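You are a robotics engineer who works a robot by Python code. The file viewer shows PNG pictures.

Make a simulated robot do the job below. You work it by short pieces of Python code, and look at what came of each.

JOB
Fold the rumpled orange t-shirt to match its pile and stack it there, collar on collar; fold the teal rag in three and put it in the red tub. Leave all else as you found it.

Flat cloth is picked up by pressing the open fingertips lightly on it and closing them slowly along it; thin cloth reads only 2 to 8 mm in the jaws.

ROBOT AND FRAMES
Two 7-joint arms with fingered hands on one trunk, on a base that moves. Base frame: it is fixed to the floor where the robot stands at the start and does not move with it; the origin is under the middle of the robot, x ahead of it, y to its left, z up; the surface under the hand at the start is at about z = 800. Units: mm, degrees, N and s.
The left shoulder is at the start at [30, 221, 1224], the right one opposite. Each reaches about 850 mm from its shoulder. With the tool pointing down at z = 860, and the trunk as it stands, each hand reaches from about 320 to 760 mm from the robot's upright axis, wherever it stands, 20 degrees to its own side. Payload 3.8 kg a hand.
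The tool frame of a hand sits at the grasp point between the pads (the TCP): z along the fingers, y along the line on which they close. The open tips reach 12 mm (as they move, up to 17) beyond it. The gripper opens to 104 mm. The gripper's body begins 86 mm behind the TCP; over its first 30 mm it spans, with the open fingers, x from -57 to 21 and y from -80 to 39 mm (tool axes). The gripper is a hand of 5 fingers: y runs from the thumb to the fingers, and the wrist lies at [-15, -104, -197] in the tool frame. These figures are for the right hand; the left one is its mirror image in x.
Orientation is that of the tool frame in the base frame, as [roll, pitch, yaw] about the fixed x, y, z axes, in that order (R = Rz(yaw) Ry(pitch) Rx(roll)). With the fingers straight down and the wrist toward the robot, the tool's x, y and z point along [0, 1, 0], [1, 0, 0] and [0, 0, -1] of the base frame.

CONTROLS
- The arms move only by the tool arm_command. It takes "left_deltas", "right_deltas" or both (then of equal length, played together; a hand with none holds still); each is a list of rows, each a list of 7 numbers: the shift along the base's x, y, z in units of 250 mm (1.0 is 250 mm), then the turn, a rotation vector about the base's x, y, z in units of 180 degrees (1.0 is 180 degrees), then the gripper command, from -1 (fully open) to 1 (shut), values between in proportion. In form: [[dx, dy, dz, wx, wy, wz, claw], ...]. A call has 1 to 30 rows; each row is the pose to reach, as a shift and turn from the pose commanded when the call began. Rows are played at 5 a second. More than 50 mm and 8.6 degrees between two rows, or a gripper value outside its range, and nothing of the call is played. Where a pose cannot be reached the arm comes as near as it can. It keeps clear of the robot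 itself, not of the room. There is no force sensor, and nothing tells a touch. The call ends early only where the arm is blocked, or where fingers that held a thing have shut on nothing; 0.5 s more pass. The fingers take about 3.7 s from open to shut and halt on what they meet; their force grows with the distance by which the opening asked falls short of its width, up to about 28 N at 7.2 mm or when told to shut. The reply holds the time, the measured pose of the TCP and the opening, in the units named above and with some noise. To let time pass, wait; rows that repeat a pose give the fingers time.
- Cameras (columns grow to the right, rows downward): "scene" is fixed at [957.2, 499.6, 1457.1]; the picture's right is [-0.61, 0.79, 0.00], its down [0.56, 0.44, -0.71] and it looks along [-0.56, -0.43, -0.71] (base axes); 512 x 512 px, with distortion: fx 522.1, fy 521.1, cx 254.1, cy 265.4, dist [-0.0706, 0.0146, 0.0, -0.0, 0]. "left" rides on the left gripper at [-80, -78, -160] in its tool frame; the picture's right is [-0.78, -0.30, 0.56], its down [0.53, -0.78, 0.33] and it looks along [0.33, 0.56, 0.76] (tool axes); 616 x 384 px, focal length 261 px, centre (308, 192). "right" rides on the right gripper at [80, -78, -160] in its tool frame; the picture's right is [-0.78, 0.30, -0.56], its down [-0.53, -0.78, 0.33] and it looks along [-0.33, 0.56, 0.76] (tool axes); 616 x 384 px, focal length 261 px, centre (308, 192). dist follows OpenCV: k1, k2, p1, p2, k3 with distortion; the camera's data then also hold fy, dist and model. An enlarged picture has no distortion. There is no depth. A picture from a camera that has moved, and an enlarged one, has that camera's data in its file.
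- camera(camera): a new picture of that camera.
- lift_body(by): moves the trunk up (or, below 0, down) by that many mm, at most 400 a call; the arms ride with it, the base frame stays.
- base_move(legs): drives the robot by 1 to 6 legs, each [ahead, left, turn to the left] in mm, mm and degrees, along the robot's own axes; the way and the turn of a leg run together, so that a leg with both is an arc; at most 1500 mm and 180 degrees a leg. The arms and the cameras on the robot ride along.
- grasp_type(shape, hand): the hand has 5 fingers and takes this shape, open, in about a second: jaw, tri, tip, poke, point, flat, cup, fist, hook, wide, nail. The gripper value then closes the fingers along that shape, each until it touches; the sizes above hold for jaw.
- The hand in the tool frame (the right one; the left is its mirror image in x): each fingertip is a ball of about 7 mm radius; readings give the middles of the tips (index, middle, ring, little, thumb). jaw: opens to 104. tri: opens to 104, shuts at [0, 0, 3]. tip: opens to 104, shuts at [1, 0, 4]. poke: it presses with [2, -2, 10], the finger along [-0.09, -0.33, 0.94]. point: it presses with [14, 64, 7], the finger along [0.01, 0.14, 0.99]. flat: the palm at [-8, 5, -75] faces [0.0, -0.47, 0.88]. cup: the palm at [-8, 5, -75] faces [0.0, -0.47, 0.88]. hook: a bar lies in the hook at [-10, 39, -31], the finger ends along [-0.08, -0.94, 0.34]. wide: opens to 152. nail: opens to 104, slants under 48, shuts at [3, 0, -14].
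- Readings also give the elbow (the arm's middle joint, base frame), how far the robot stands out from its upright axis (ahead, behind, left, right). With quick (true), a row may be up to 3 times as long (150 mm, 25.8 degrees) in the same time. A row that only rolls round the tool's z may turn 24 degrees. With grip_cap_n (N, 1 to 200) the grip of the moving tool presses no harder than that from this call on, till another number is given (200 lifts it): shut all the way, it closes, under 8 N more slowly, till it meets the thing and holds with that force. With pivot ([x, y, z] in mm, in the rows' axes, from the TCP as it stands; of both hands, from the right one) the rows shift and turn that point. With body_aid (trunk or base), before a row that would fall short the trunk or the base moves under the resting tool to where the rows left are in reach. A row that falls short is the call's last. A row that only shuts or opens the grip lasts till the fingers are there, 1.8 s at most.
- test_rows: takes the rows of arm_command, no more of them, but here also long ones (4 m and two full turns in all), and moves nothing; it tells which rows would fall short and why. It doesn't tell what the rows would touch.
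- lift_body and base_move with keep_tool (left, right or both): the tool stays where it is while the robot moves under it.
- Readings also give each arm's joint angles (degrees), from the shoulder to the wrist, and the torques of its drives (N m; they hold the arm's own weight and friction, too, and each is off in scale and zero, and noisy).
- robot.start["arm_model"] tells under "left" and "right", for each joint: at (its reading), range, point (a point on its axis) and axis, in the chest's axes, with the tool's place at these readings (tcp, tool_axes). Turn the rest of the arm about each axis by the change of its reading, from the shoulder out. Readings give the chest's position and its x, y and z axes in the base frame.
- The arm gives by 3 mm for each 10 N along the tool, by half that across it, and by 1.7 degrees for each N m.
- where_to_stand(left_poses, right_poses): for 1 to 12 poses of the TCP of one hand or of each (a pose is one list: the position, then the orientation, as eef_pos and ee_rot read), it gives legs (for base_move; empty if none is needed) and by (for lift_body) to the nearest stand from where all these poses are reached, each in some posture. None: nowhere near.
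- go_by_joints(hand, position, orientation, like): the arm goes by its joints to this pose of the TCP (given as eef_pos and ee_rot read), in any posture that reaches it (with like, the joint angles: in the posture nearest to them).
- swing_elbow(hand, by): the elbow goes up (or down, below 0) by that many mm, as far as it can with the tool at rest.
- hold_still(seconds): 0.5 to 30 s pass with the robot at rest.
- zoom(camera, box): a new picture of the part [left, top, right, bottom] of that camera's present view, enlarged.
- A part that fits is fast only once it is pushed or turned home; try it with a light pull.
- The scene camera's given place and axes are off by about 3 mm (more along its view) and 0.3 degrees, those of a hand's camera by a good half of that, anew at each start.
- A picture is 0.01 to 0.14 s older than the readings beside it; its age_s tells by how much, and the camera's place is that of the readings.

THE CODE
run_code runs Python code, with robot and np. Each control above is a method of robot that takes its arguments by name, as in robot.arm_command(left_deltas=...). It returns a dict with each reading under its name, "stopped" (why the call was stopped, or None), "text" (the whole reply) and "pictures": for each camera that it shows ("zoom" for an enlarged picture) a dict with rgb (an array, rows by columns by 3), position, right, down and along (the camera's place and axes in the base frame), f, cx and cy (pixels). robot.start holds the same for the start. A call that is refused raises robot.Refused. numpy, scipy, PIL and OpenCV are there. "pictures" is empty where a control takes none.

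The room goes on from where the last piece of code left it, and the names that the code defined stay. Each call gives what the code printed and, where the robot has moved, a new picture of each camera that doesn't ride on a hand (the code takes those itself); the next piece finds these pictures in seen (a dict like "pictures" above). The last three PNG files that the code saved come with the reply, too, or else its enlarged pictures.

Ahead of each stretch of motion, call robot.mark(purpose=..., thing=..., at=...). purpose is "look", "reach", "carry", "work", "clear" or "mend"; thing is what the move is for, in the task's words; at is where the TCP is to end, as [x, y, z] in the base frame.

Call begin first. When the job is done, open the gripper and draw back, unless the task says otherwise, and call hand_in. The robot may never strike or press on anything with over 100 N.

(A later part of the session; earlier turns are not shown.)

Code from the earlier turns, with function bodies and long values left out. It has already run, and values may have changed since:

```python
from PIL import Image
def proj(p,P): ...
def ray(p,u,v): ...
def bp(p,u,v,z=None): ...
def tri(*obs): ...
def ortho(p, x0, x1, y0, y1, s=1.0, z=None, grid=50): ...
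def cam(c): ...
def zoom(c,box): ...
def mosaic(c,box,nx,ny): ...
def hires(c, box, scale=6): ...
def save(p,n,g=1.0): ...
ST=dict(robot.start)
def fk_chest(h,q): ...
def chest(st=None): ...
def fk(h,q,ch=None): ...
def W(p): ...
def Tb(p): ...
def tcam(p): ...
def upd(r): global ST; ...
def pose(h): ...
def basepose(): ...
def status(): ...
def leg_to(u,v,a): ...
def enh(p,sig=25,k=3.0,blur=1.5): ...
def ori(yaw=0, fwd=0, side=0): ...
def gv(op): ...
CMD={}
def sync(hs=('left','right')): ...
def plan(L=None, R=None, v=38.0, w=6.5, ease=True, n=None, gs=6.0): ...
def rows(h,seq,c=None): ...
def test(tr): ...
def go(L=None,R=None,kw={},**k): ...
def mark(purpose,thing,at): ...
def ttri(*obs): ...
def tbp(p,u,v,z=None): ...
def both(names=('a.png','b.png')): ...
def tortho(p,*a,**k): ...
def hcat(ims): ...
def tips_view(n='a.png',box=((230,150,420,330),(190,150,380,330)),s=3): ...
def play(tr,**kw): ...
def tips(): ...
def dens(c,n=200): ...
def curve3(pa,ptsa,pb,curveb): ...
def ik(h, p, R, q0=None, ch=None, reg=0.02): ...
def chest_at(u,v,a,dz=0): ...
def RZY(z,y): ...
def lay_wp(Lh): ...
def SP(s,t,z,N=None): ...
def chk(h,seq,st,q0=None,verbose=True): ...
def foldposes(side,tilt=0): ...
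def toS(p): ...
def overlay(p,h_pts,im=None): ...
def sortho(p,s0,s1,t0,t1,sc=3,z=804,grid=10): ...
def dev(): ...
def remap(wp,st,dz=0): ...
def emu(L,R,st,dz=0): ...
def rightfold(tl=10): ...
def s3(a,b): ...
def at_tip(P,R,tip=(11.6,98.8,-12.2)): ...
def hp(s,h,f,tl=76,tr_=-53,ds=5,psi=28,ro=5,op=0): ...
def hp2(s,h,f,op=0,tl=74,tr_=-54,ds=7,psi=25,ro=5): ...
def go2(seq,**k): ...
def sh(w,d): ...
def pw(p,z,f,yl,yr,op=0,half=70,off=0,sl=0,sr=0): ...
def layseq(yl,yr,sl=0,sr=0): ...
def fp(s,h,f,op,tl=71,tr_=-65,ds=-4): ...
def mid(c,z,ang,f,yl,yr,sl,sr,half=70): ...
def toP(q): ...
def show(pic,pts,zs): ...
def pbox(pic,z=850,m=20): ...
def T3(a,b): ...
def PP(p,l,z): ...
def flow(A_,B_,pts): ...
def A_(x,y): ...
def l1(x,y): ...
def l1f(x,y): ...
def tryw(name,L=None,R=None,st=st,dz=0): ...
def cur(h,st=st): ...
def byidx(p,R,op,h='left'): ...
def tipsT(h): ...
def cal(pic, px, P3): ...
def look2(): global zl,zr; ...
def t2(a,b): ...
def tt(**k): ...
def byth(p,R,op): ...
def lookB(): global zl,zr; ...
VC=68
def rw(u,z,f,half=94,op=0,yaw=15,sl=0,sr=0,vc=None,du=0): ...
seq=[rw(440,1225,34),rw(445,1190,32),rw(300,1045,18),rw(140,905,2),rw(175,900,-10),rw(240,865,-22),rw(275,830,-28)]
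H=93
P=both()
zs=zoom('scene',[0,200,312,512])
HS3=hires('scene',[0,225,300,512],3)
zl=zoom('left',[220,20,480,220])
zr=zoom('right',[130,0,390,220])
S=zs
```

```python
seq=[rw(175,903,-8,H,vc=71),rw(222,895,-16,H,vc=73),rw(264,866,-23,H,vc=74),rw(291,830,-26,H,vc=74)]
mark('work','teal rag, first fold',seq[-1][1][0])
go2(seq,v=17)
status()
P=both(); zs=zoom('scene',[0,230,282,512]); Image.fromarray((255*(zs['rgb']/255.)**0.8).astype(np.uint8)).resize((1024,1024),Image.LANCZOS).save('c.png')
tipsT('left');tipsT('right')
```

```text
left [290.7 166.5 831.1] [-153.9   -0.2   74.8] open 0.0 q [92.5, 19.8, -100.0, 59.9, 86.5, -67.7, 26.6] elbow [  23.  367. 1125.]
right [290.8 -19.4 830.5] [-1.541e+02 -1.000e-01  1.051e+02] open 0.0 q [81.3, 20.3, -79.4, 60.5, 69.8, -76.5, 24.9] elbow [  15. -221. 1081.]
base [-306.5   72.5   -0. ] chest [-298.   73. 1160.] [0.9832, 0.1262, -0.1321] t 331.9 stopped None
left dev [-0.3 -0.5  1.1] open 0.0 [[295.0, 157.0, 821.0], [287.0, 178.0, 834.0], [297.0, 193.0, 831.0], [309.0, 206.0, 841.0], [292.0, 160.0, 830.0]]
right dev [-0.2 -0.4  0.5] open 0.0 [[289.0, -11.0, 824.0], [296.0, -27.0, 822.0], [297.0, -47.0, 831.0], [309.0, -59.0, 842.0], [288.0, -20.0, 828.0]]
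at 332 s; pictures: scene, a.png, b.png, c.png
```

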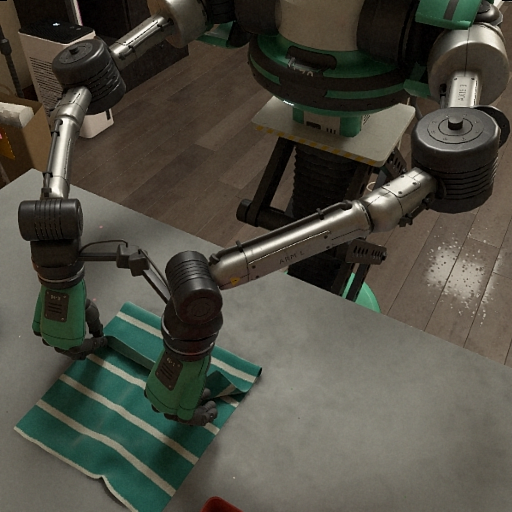

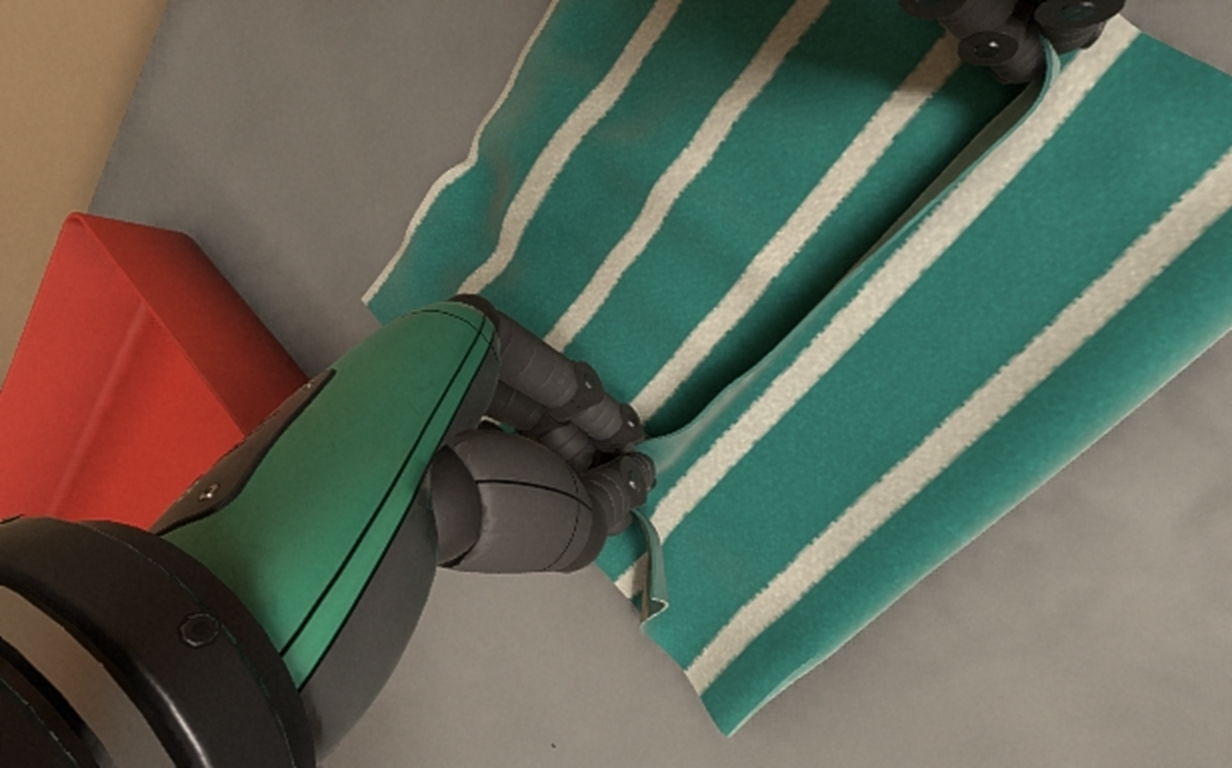

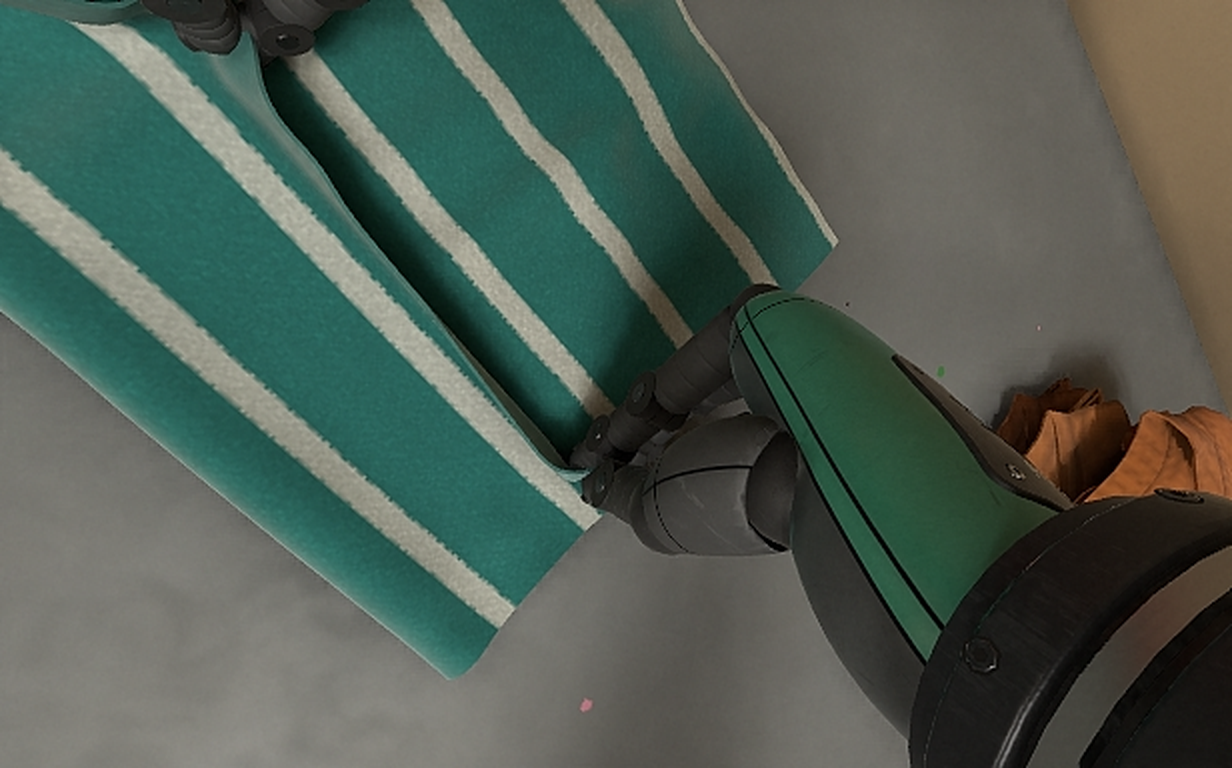

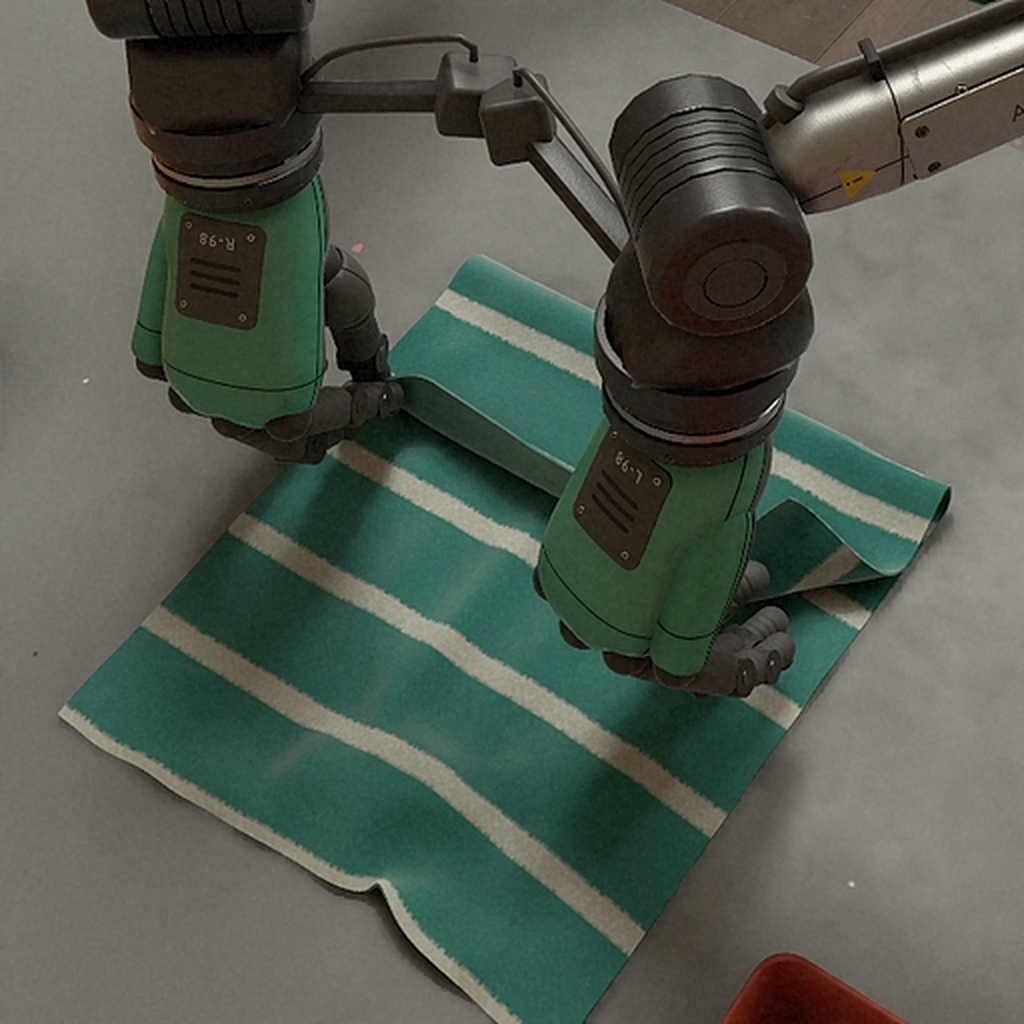

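```python
S=zs
for n,px,z_ in [('fold r',(478,254),815),('fold l',(945,485),815),('s2 r',(440,298),810),('s2 l',(928,532),810),('s4 l',(862,618),803),('s5 l',(793,718),803),('far r',(58,714),803)]:
    print(n,tbp(S,px[0]/2,px[1]/2,z_).round(1))
for n,px,z_ in [('fold l',(730,735),812),('s2 l',(695,682),810),('s1 mid',(850,318),810),('s2 mid',(970,425),810),('fold mid',(1000,520),812),('s5 mid',(790,240),803),('far l',(362,299),803)]:
    print('L',n,tbp(P[0],px[0]/2,px[1]/2,z_).round(1))
tortho(P[0],140,480,-70,260,2.6,z=808,grid=20).save('a.png')
```

```text
fold r [199.9 -30.6 815. ]
fold l [198.6 218.3 815. ]
s2 r [226.2 -31.7 810. ]
s2 l [218.8 222.1 810. ]
s4 l [262.3 217.5 803. ]
s5 l [311.7 217.5 803. ]
far r [453.7 -24.4 803. ]
L fold l [197.6 216.5 812. ]
L s2 l [219.1 213.7 810. ]
L s1 mid [272.9  72.1 810. ]
L s2 mid [222.5  74.8 810. ]
L fold mid [196.7  91.3 812. ]
L s5 mid [308.   63.4 803. ]
L far l [458.6 213.  803. ]
at 332 s; pictures: a.png
```

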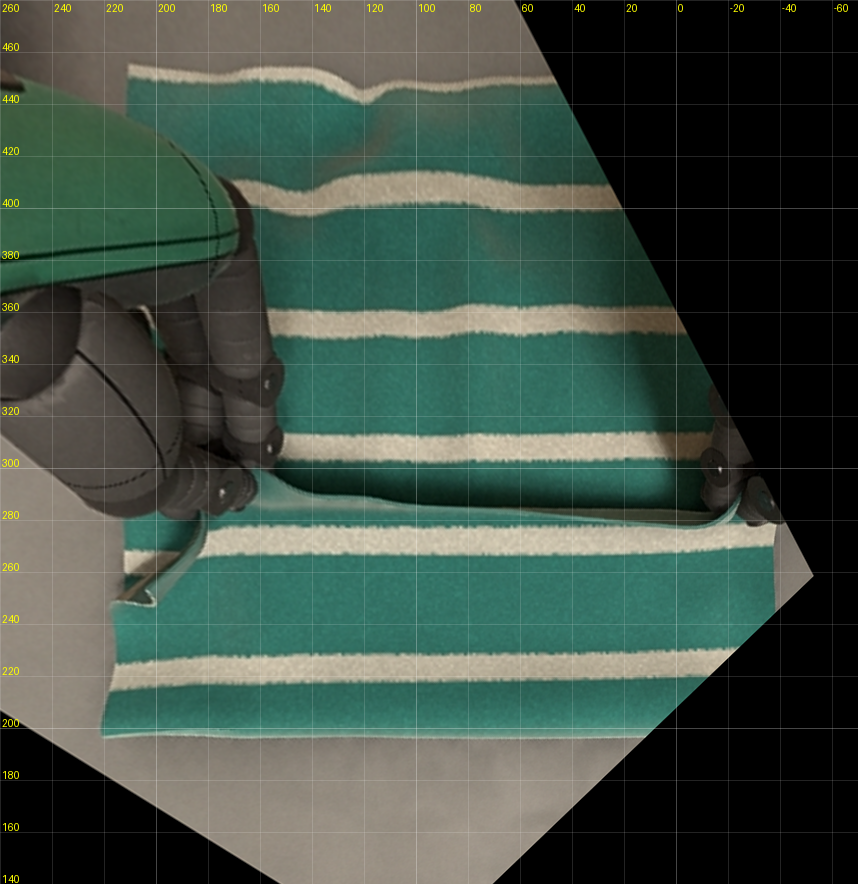

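```python
mark('clear','teal rag, first fold',[335,-19,850])
seq=[rw(297,833,-24,H,op=26,vc=74),rw(335,840,-20,H+2,op=32,vc=76),rw(375,872,-10,98,op=38,yaw=12,vc=86)]
tr=plan(L=[a for a,b in seq],R=[b for a,b in seq],v=16,gs=6); t=test(tr); print(t[:200])
if t.startswith('every'): play(tr)
mark('reach','teal rag far corners',[442,-7,812])
go2([rw(436,862,-2,101,op=40,yaw=10,vc=94)],v=25)
status()
P=both(); zs=zoom('scene',[0,230,282,512]); Image.fromarray((255*(zs['rgb']/255.)**0.8).astype(np.uint8)).resize((1024,1024),Image.LANCZOS).save('c.png')
```

```text
every row is in reach
left [434.7 194.3 862.1] [-1.779e+02 -1.000e-01  8.010e+01] open 38.6 q [90.2, 10.7, -94.6, 32.9, 81.3, -46.8, 16.8] elbow [  30.  321. 1116.]
right [436.1  -8.4 862.4] [-178.1    0.2  100.1] open 38.6 q [85.4, 3.7, -75.7, 26.6, 63.4, -50.9, 15.7] elbow [  30. -137. 1101.]
base [-306.5   72.5   -0. ] chest [-298.   73. 1161.] [0.9832, 0.1262, -0.1318] t 336.9 stopped None
at 337 s; pictures: scene, a.png, b.png, c.png
```

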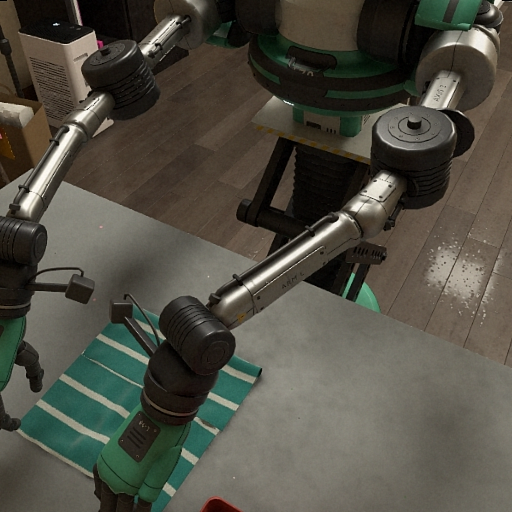

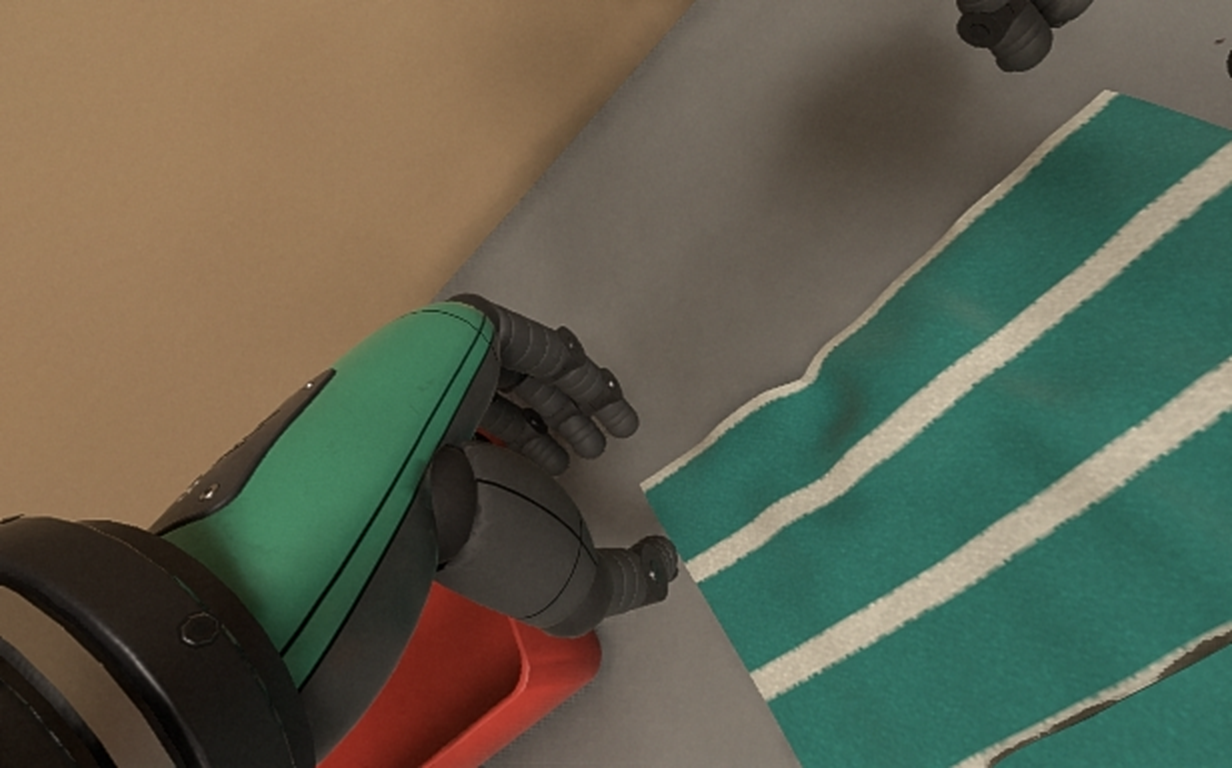

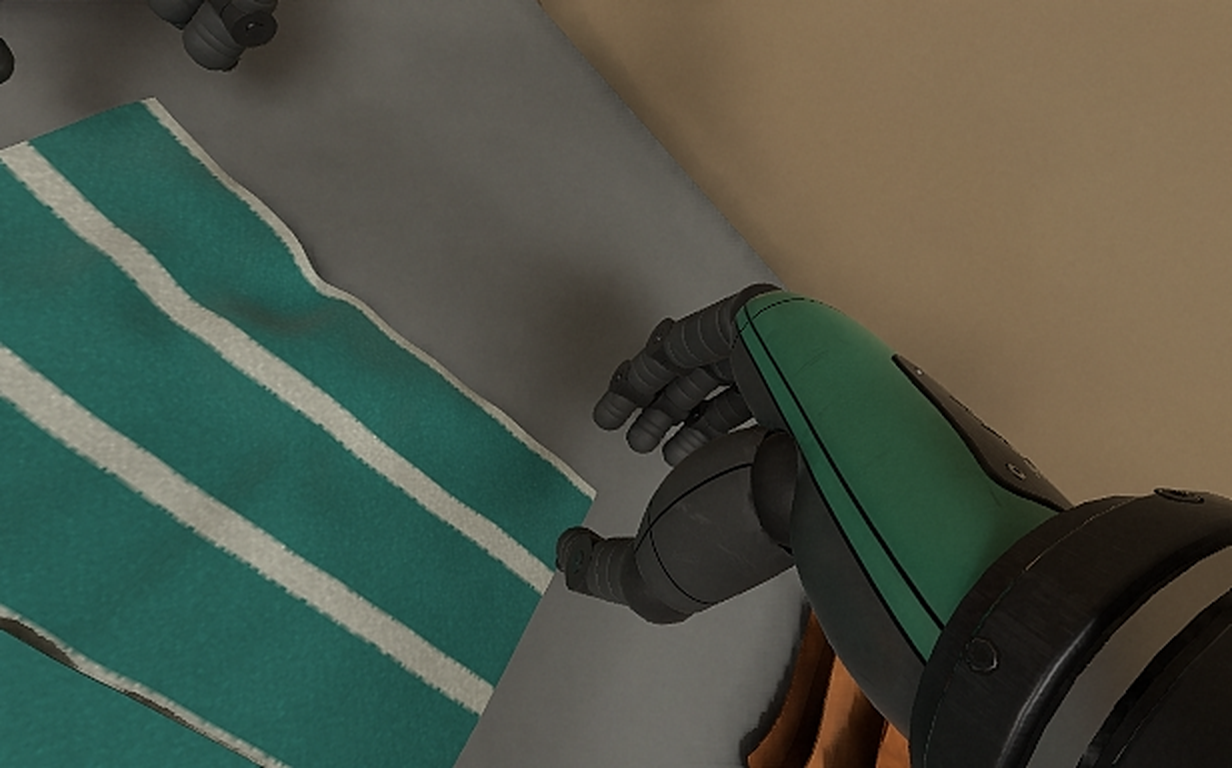

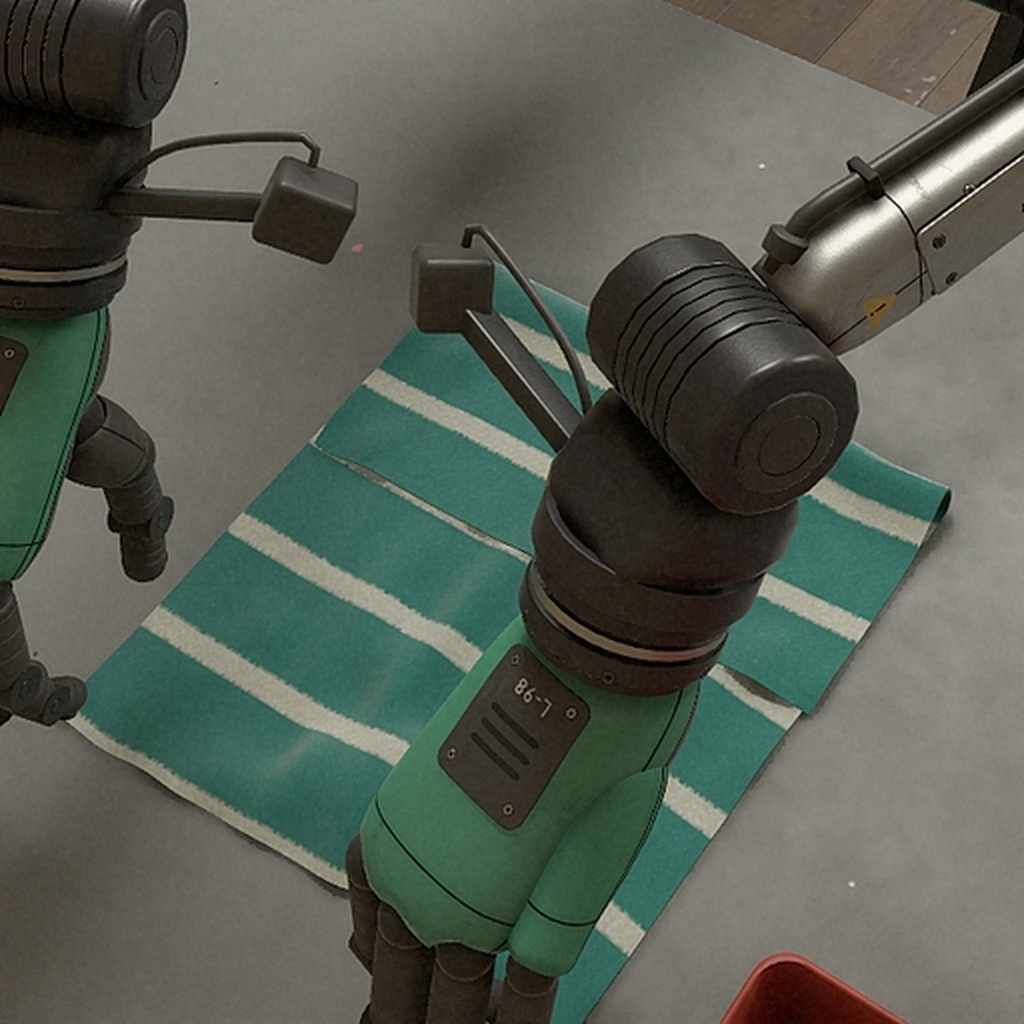

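```python
S=zs
for z_ in (803,806):
    print(z_,'L',tbp(P[0],641/2,486/2,z_).round(1),tbp(P[0],700/2,441/2,z_).round(1),'R',tbp(P[1],597/2,494/2,z_).round(1),tbp(P[1],545/2,447/2,z_).round(1))
print(ttri((P[0],641/2,486/2),(P[1],155/2,97/2)),ttri((P[0],1107/2,89/2),(P[1],597/2,494/2)))
for n,px,z_ in [('flap edge r',(313,443),806),('flap edge l',(810,716),806),('fold l',(945,485),815)]:
    print(n,tbp(S,px[0]/2,px[1]/2,z_).round(1))
def lowtips(h):
    p,R=pose(h); print(h,'dev',(p-CMD[h][0]).round(1),'open',ST[h+'_opening'],[(p+R@np.array(t)).round(1).tolist() for t in np.array(ST[h+'_fingertips'])[[0,1,2,4]]])
lowtips('left');lowtips('right')
```

```text
803 L [457.5 212.6 803. ] [455.4 175.6 803. ] R [458.7 -31.5 803. ] [459.6   3.7 803. ]
806 L [456.1 211.5 806. ] [453.9 174.9 806. ] R [457.3 -30.3 806. ] [458.2   4.5 806. ]
(array([464.3, 215.5, 796.2]), array([3.1, 3.1])) (array([458.9, -32.3, 800.8]), array([0.8, 0.8]))
flap edge r [313.  -27.5 806. ]
flap edge l [309.  223.5 806. ]
fold l [198.6 218.3 815. ]
left dev [-1.3 -0.7  0.1] open 38.6 [[460.0, 184.2, 857.1], [462.5, 200.5, 857.1], [465.9, 217.7, 860.4], [407.1, 199.3, 860.3]]
right dev [ 0.1 -1.4  0.4] open 38.6 [[461.3, 2.7, 857.3], [464.5, -14.8, 857.8], [467.3, -31.4, 861.3], [409.7, -13.5, 860.9]]
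at 337 s; pictures: none, as the robot has not moved
```

```python
RL=ori(-8,-1.5); RR=ori(8,-1.5)
go2([(([442,196,830],RL,40),([444,-12,830],RR,40)),(([442,196,813],RL,40),([444,-12,812],RR,40))],v=12)
lowtips('left');lowtips('right')
def close_view():
    a=zoom('left',[250,170,420,320]); b=zoom('right',[196,170,366,320])
    Image.fromarray(np.hstack([a['rgb'][:,50:566],b['rgb'][:,50:566]])).resize((1806,672),Image.LANCZOS).save('a.png')
close_view()
```

```text
right hand would fall short: row 3, 4, 5, 6 (row 3: the arm is stretched; short by 7.0 mm and 0.0 degrees; the last pose is in reach with the trunk moved by -100.0 mm; with body_aid the robot looks for a place from which the rows are in reach)
left dev [-1.3 -0.7  0.1] open 38.6 [[460.0, 184.2, 857.1], [462.5, 200.5, 857.1], [465.9, 217.7, 860.4], [407.1, 199.3, 860.3]]
right dev [ 0.1 -1.4  0.4] open 38.6 [[461.3, 2.7, 857.3], [464.5, -14.8, 857.8], [467.3, -31.4, 861.3], [409.7, -13.5, 860.9]]
at 337 s; pictures: scene, a.png
```

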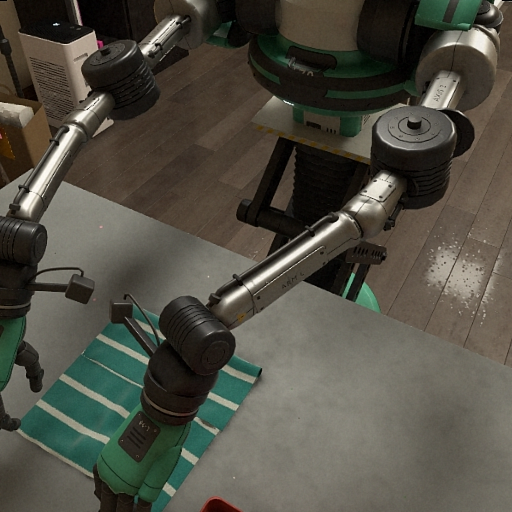

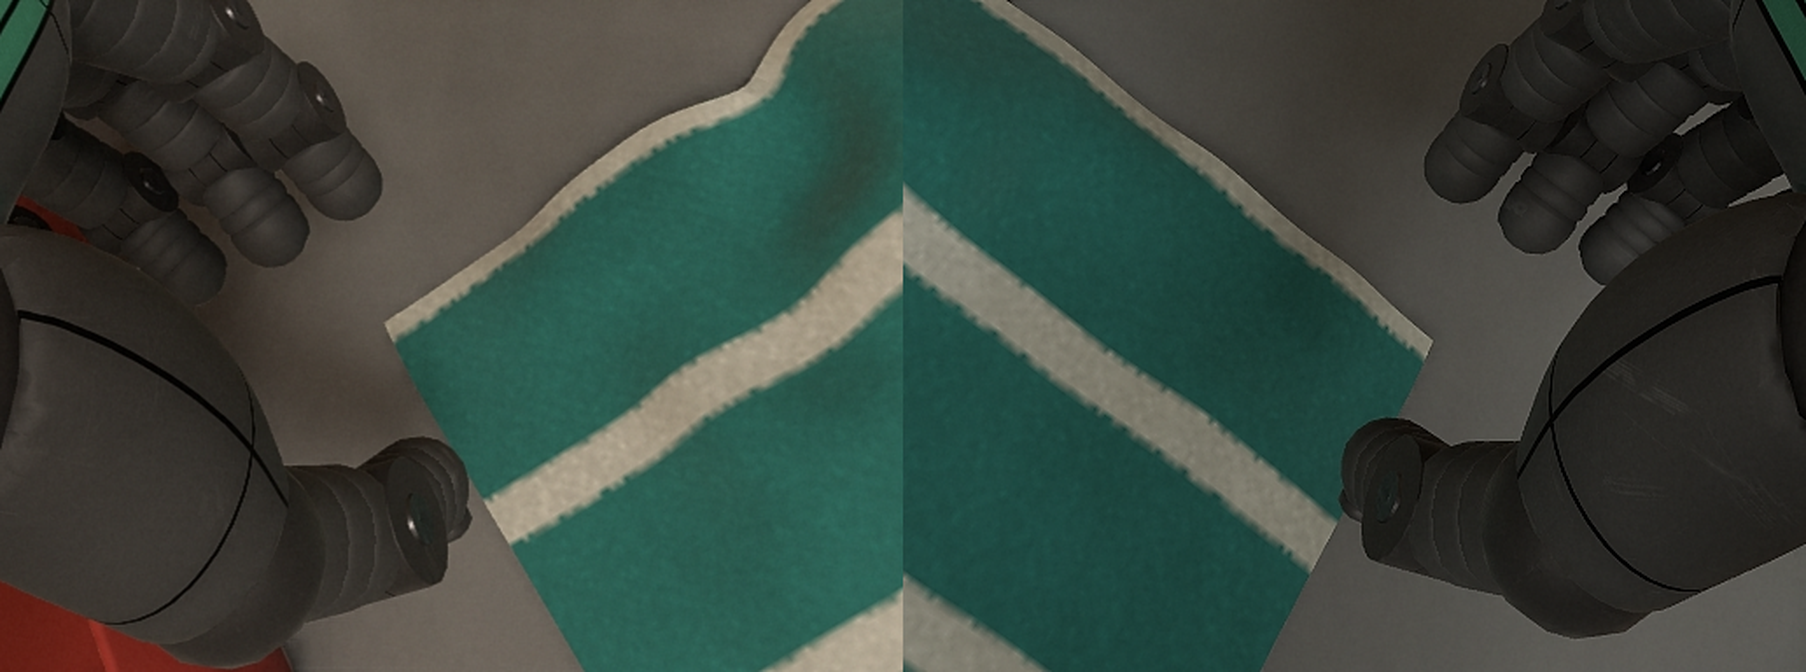

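```python
upd(robot.base_move(legs=[leg_to(-256,80,0)],keep_tool='both')); sync(); CMD['left'][2]=40; CMD['right'][2]=40
status()
go2([(([442,196,830],RL,40),([444,-12,830],RR,40)),(([442,196,813],RL,40),([444,-12,812],RR,40))],v=12)
lowtips('left');lowtips('right')
close_view()
```

```text
left [434.7 194.4 862.9] [-1.779e+02 -1.000e-01  8.010e+01] open 38.6 q [94.9, 24.1, -102.4, 61.7, 73.2, -47.2, 37.6] elbow [  69.  395. 1136.]
right [435.7  -7.9 861.9] [-1.782e+02 -1.000e-01  1.001e+02] open 38.6 q [83.2, 21.6, -81.1, 60.3, 57.6, -56.1, 34.5] elbow [  67. -219. 1090.]
base [-254.4   83.6   -0. ] chest [-248.   81. 1160.] [0.9832, 0.1263, -0.1321] t 339.3 stopped None
left dev [-0.2 -0.7  1.3] open 38.9 [[467.5, 186.1, 809.8], [469.5, 202.4, 809.7], [472.3, 219.7, 813.0], [414.0, 199.4, 812.0]]
right dev [ 0.3 -0.2  2.6] open 38.9 [[468.5, -2.4, 810.2], [472.5, -19.6, 810.2], [474.6, -36.3, 813.6], [417.7, -16.4, 812.9]]
at 341 s; pictures: scene, a.png
```

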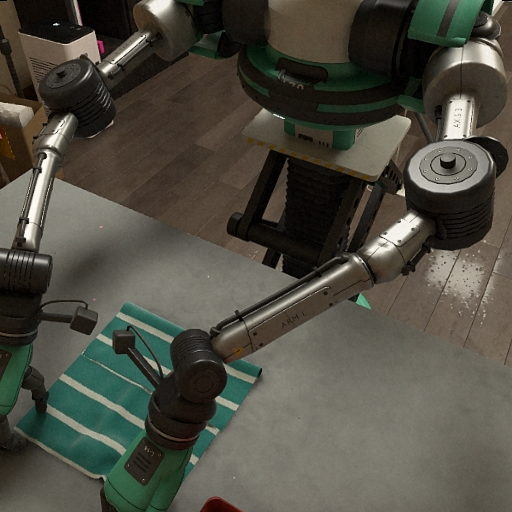

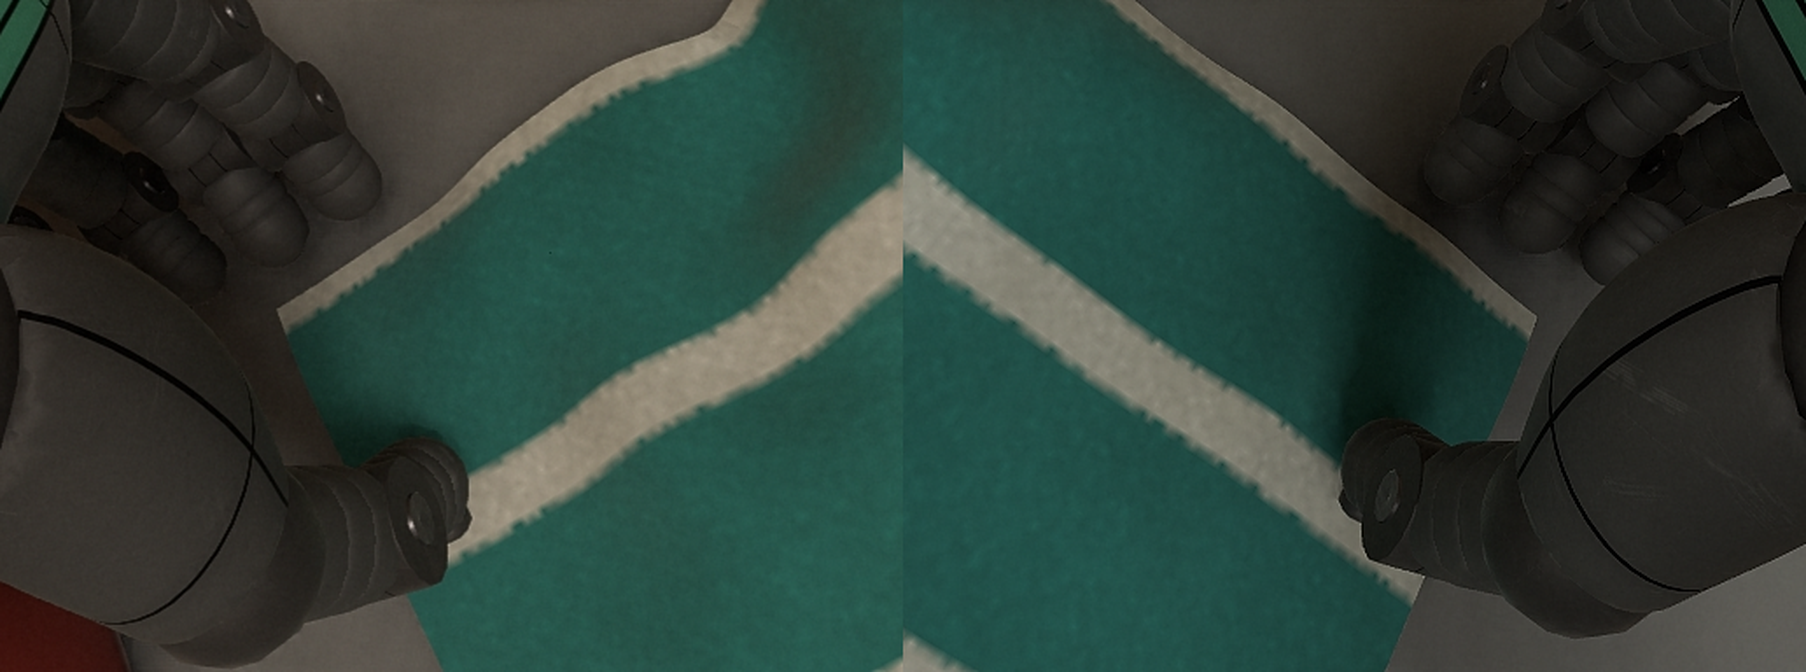

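```python
CMD['right'][0]=CMD['right'][0]+[0,0,0.5]
wl=sh((CMD['left'][0].copy(),RL,0),15); wr=sh((CMD['right'][0].copy(),RR,0),15); print(wl[0],wr[0])
play(plan(L=[wl],R=[wr],gs=3.8,ease=False))
lowtips('left');lowtips('right')
mark('work','teal rag, second fold',[220,-14,835])
go2([((wl[0]+[-14,0,42],ori(-8,4),0),(wr[0]+[-14,0,42],ori(8,4),0))],v=12)
lowtips('left');lowtips('right')
P=both(); zs=zoom('scene',[0,230,282,512]); Image.fromarray((255*(zs['rgb']/255.)**0.8).astype(np.uint8)).resize((1024,1024),Image.LANCZOS).save('c.png')
```

```text
[427.14597897 198.08759651 813.        ] [429.14597897 -14.08759651 812.5       ]
left dev [ 0.4 -0.1  2.3] open 0.0 [[431.6, 191.4, 810.4], [431.0, 208.9, 810.4], [431.5, 224.5, 815.2], [423.2, 199.3, 811.3]]
right dev [0.3 0.1 2.6] open 0.0 [[435.0, -7.2, 810.1], [435.1, -24.0, 811.1], [433.7, -41.7, 814.4], [425.9, -13.7, 810.8]]
left dev [-0.3 -0.3  0.6] open 0.0 [[417.4, 190.1, 851.3], [416.9, 208.2, 852.6], [420.4, 224.4, 856.0], [408.4, 199.5, 853.5]]
right dev [ 0.2 -0.1 -0.5] open 0.0 [[416.4, -7.2, 849.9], [421.5, -25.8, 850.8], [422.3, -40.8, 854.2], [411.4, -16.9, 851.4]]
at 348 s; pictures: scene, a.png, b.png, c.png
```

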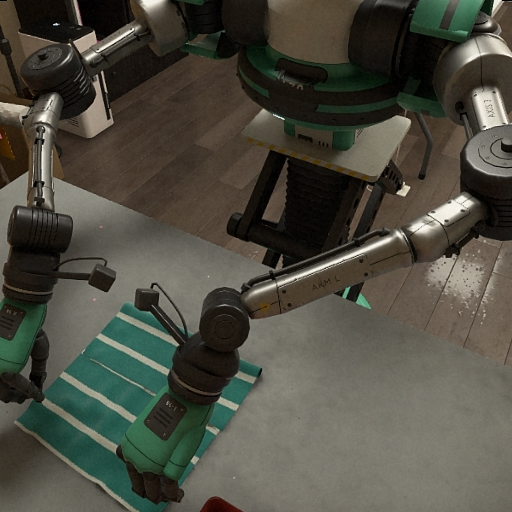

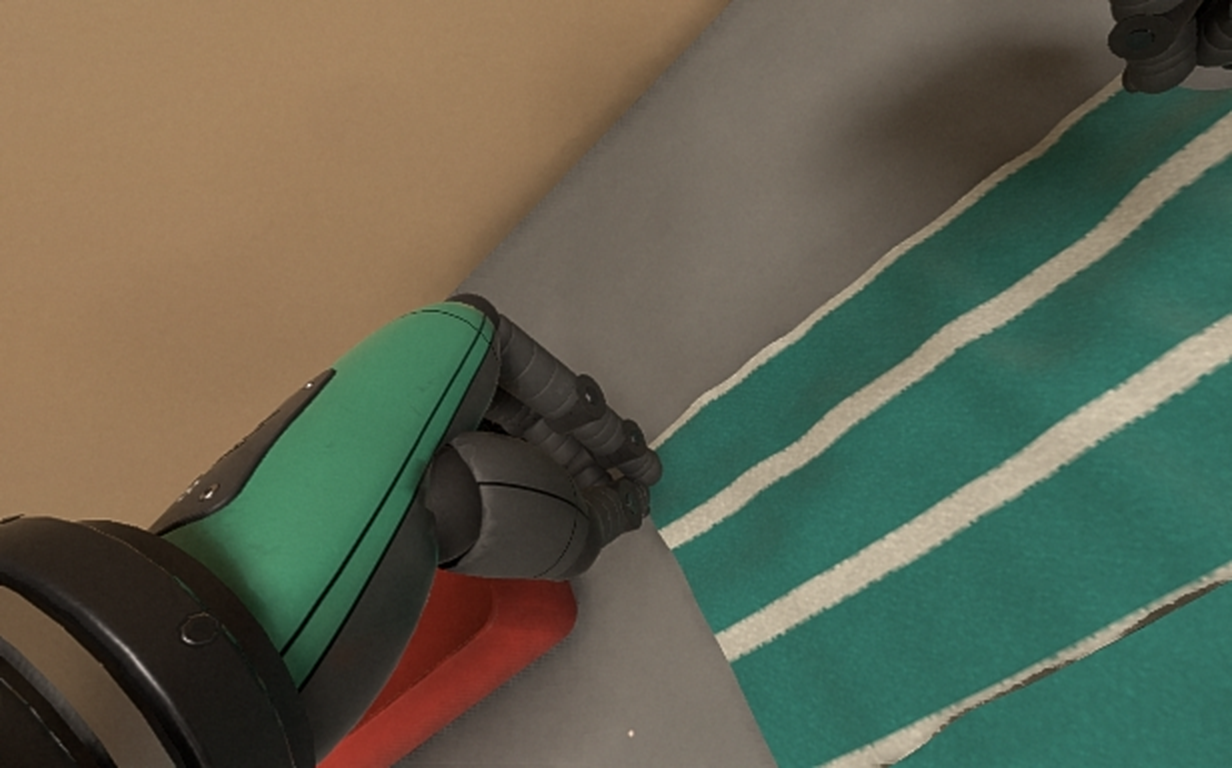

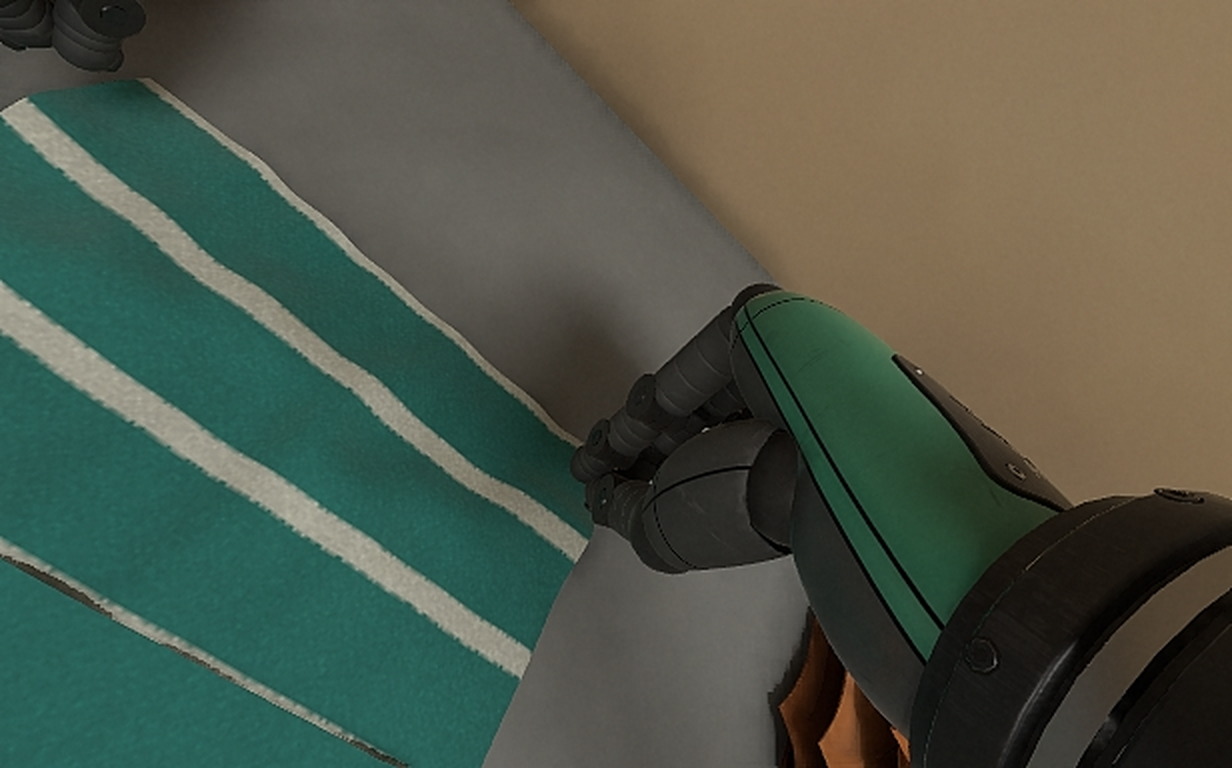

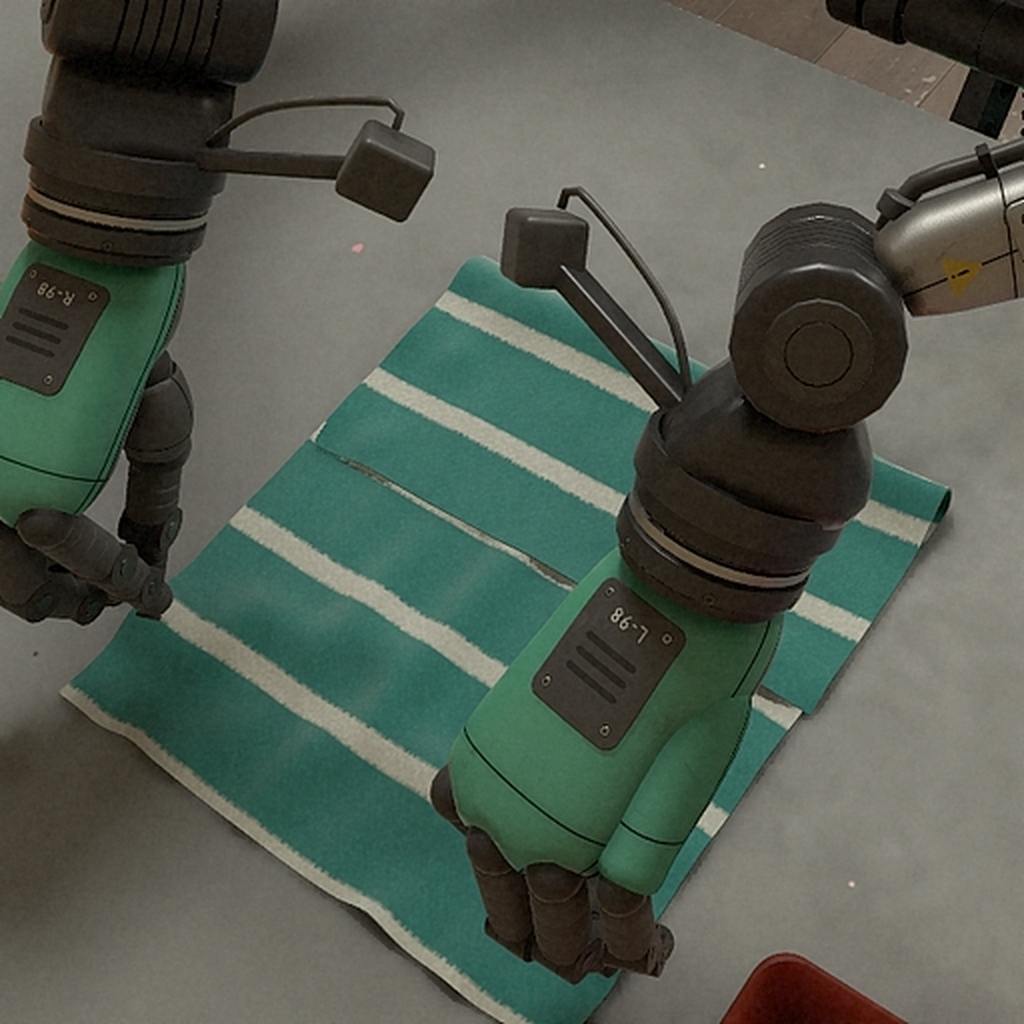

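```python
mark('mend','teal rag, first fold edge',[221,-10,813])
RL=ori(-8,3.5); RR=ori(8,3.5)
tr=plan(L=[([300,197,868],RL,44),([221,196,842],RL,56)],R=[([300,-12,868],RR,44),([221,-10,842],RR,56)],v=26,gs=8); t=test(tr); print(t[:200])
if t.startswith('every'): play(tr)
status()
P=both()
Image.fromarray(np.hstack([np.array(tortho(p,160,490,-70,260,2.6,z=807,grid=20)) for p in P])).save('c.png')
```

```text
every row is in reach
left [220.8 196.1 842. ] [1.762e+02 1.000e-01 8.200e+01] open 54.9 q [94.9, 52.5, -109.9, 123.5, 33.3, -60.9, 83.0] elbow [ -10.  517. 1136.]
right [220.8  -9.9 841.1] [1.765e+02 1.000e-01 9.800e+01] open 53.8 q [72.7, 49.8, -86.3, 122.1, 29.7, -70.5, 73.1] elbow [ -15. -344. 1069.]
base [-254.4   83.6   -0. ] chest [-248.   81. 1160.] [0.9832, 0.1263, -0.1318] t 351.8 stopped None
at 352 s; pictures: scene, a.png, b.png, c.png
```

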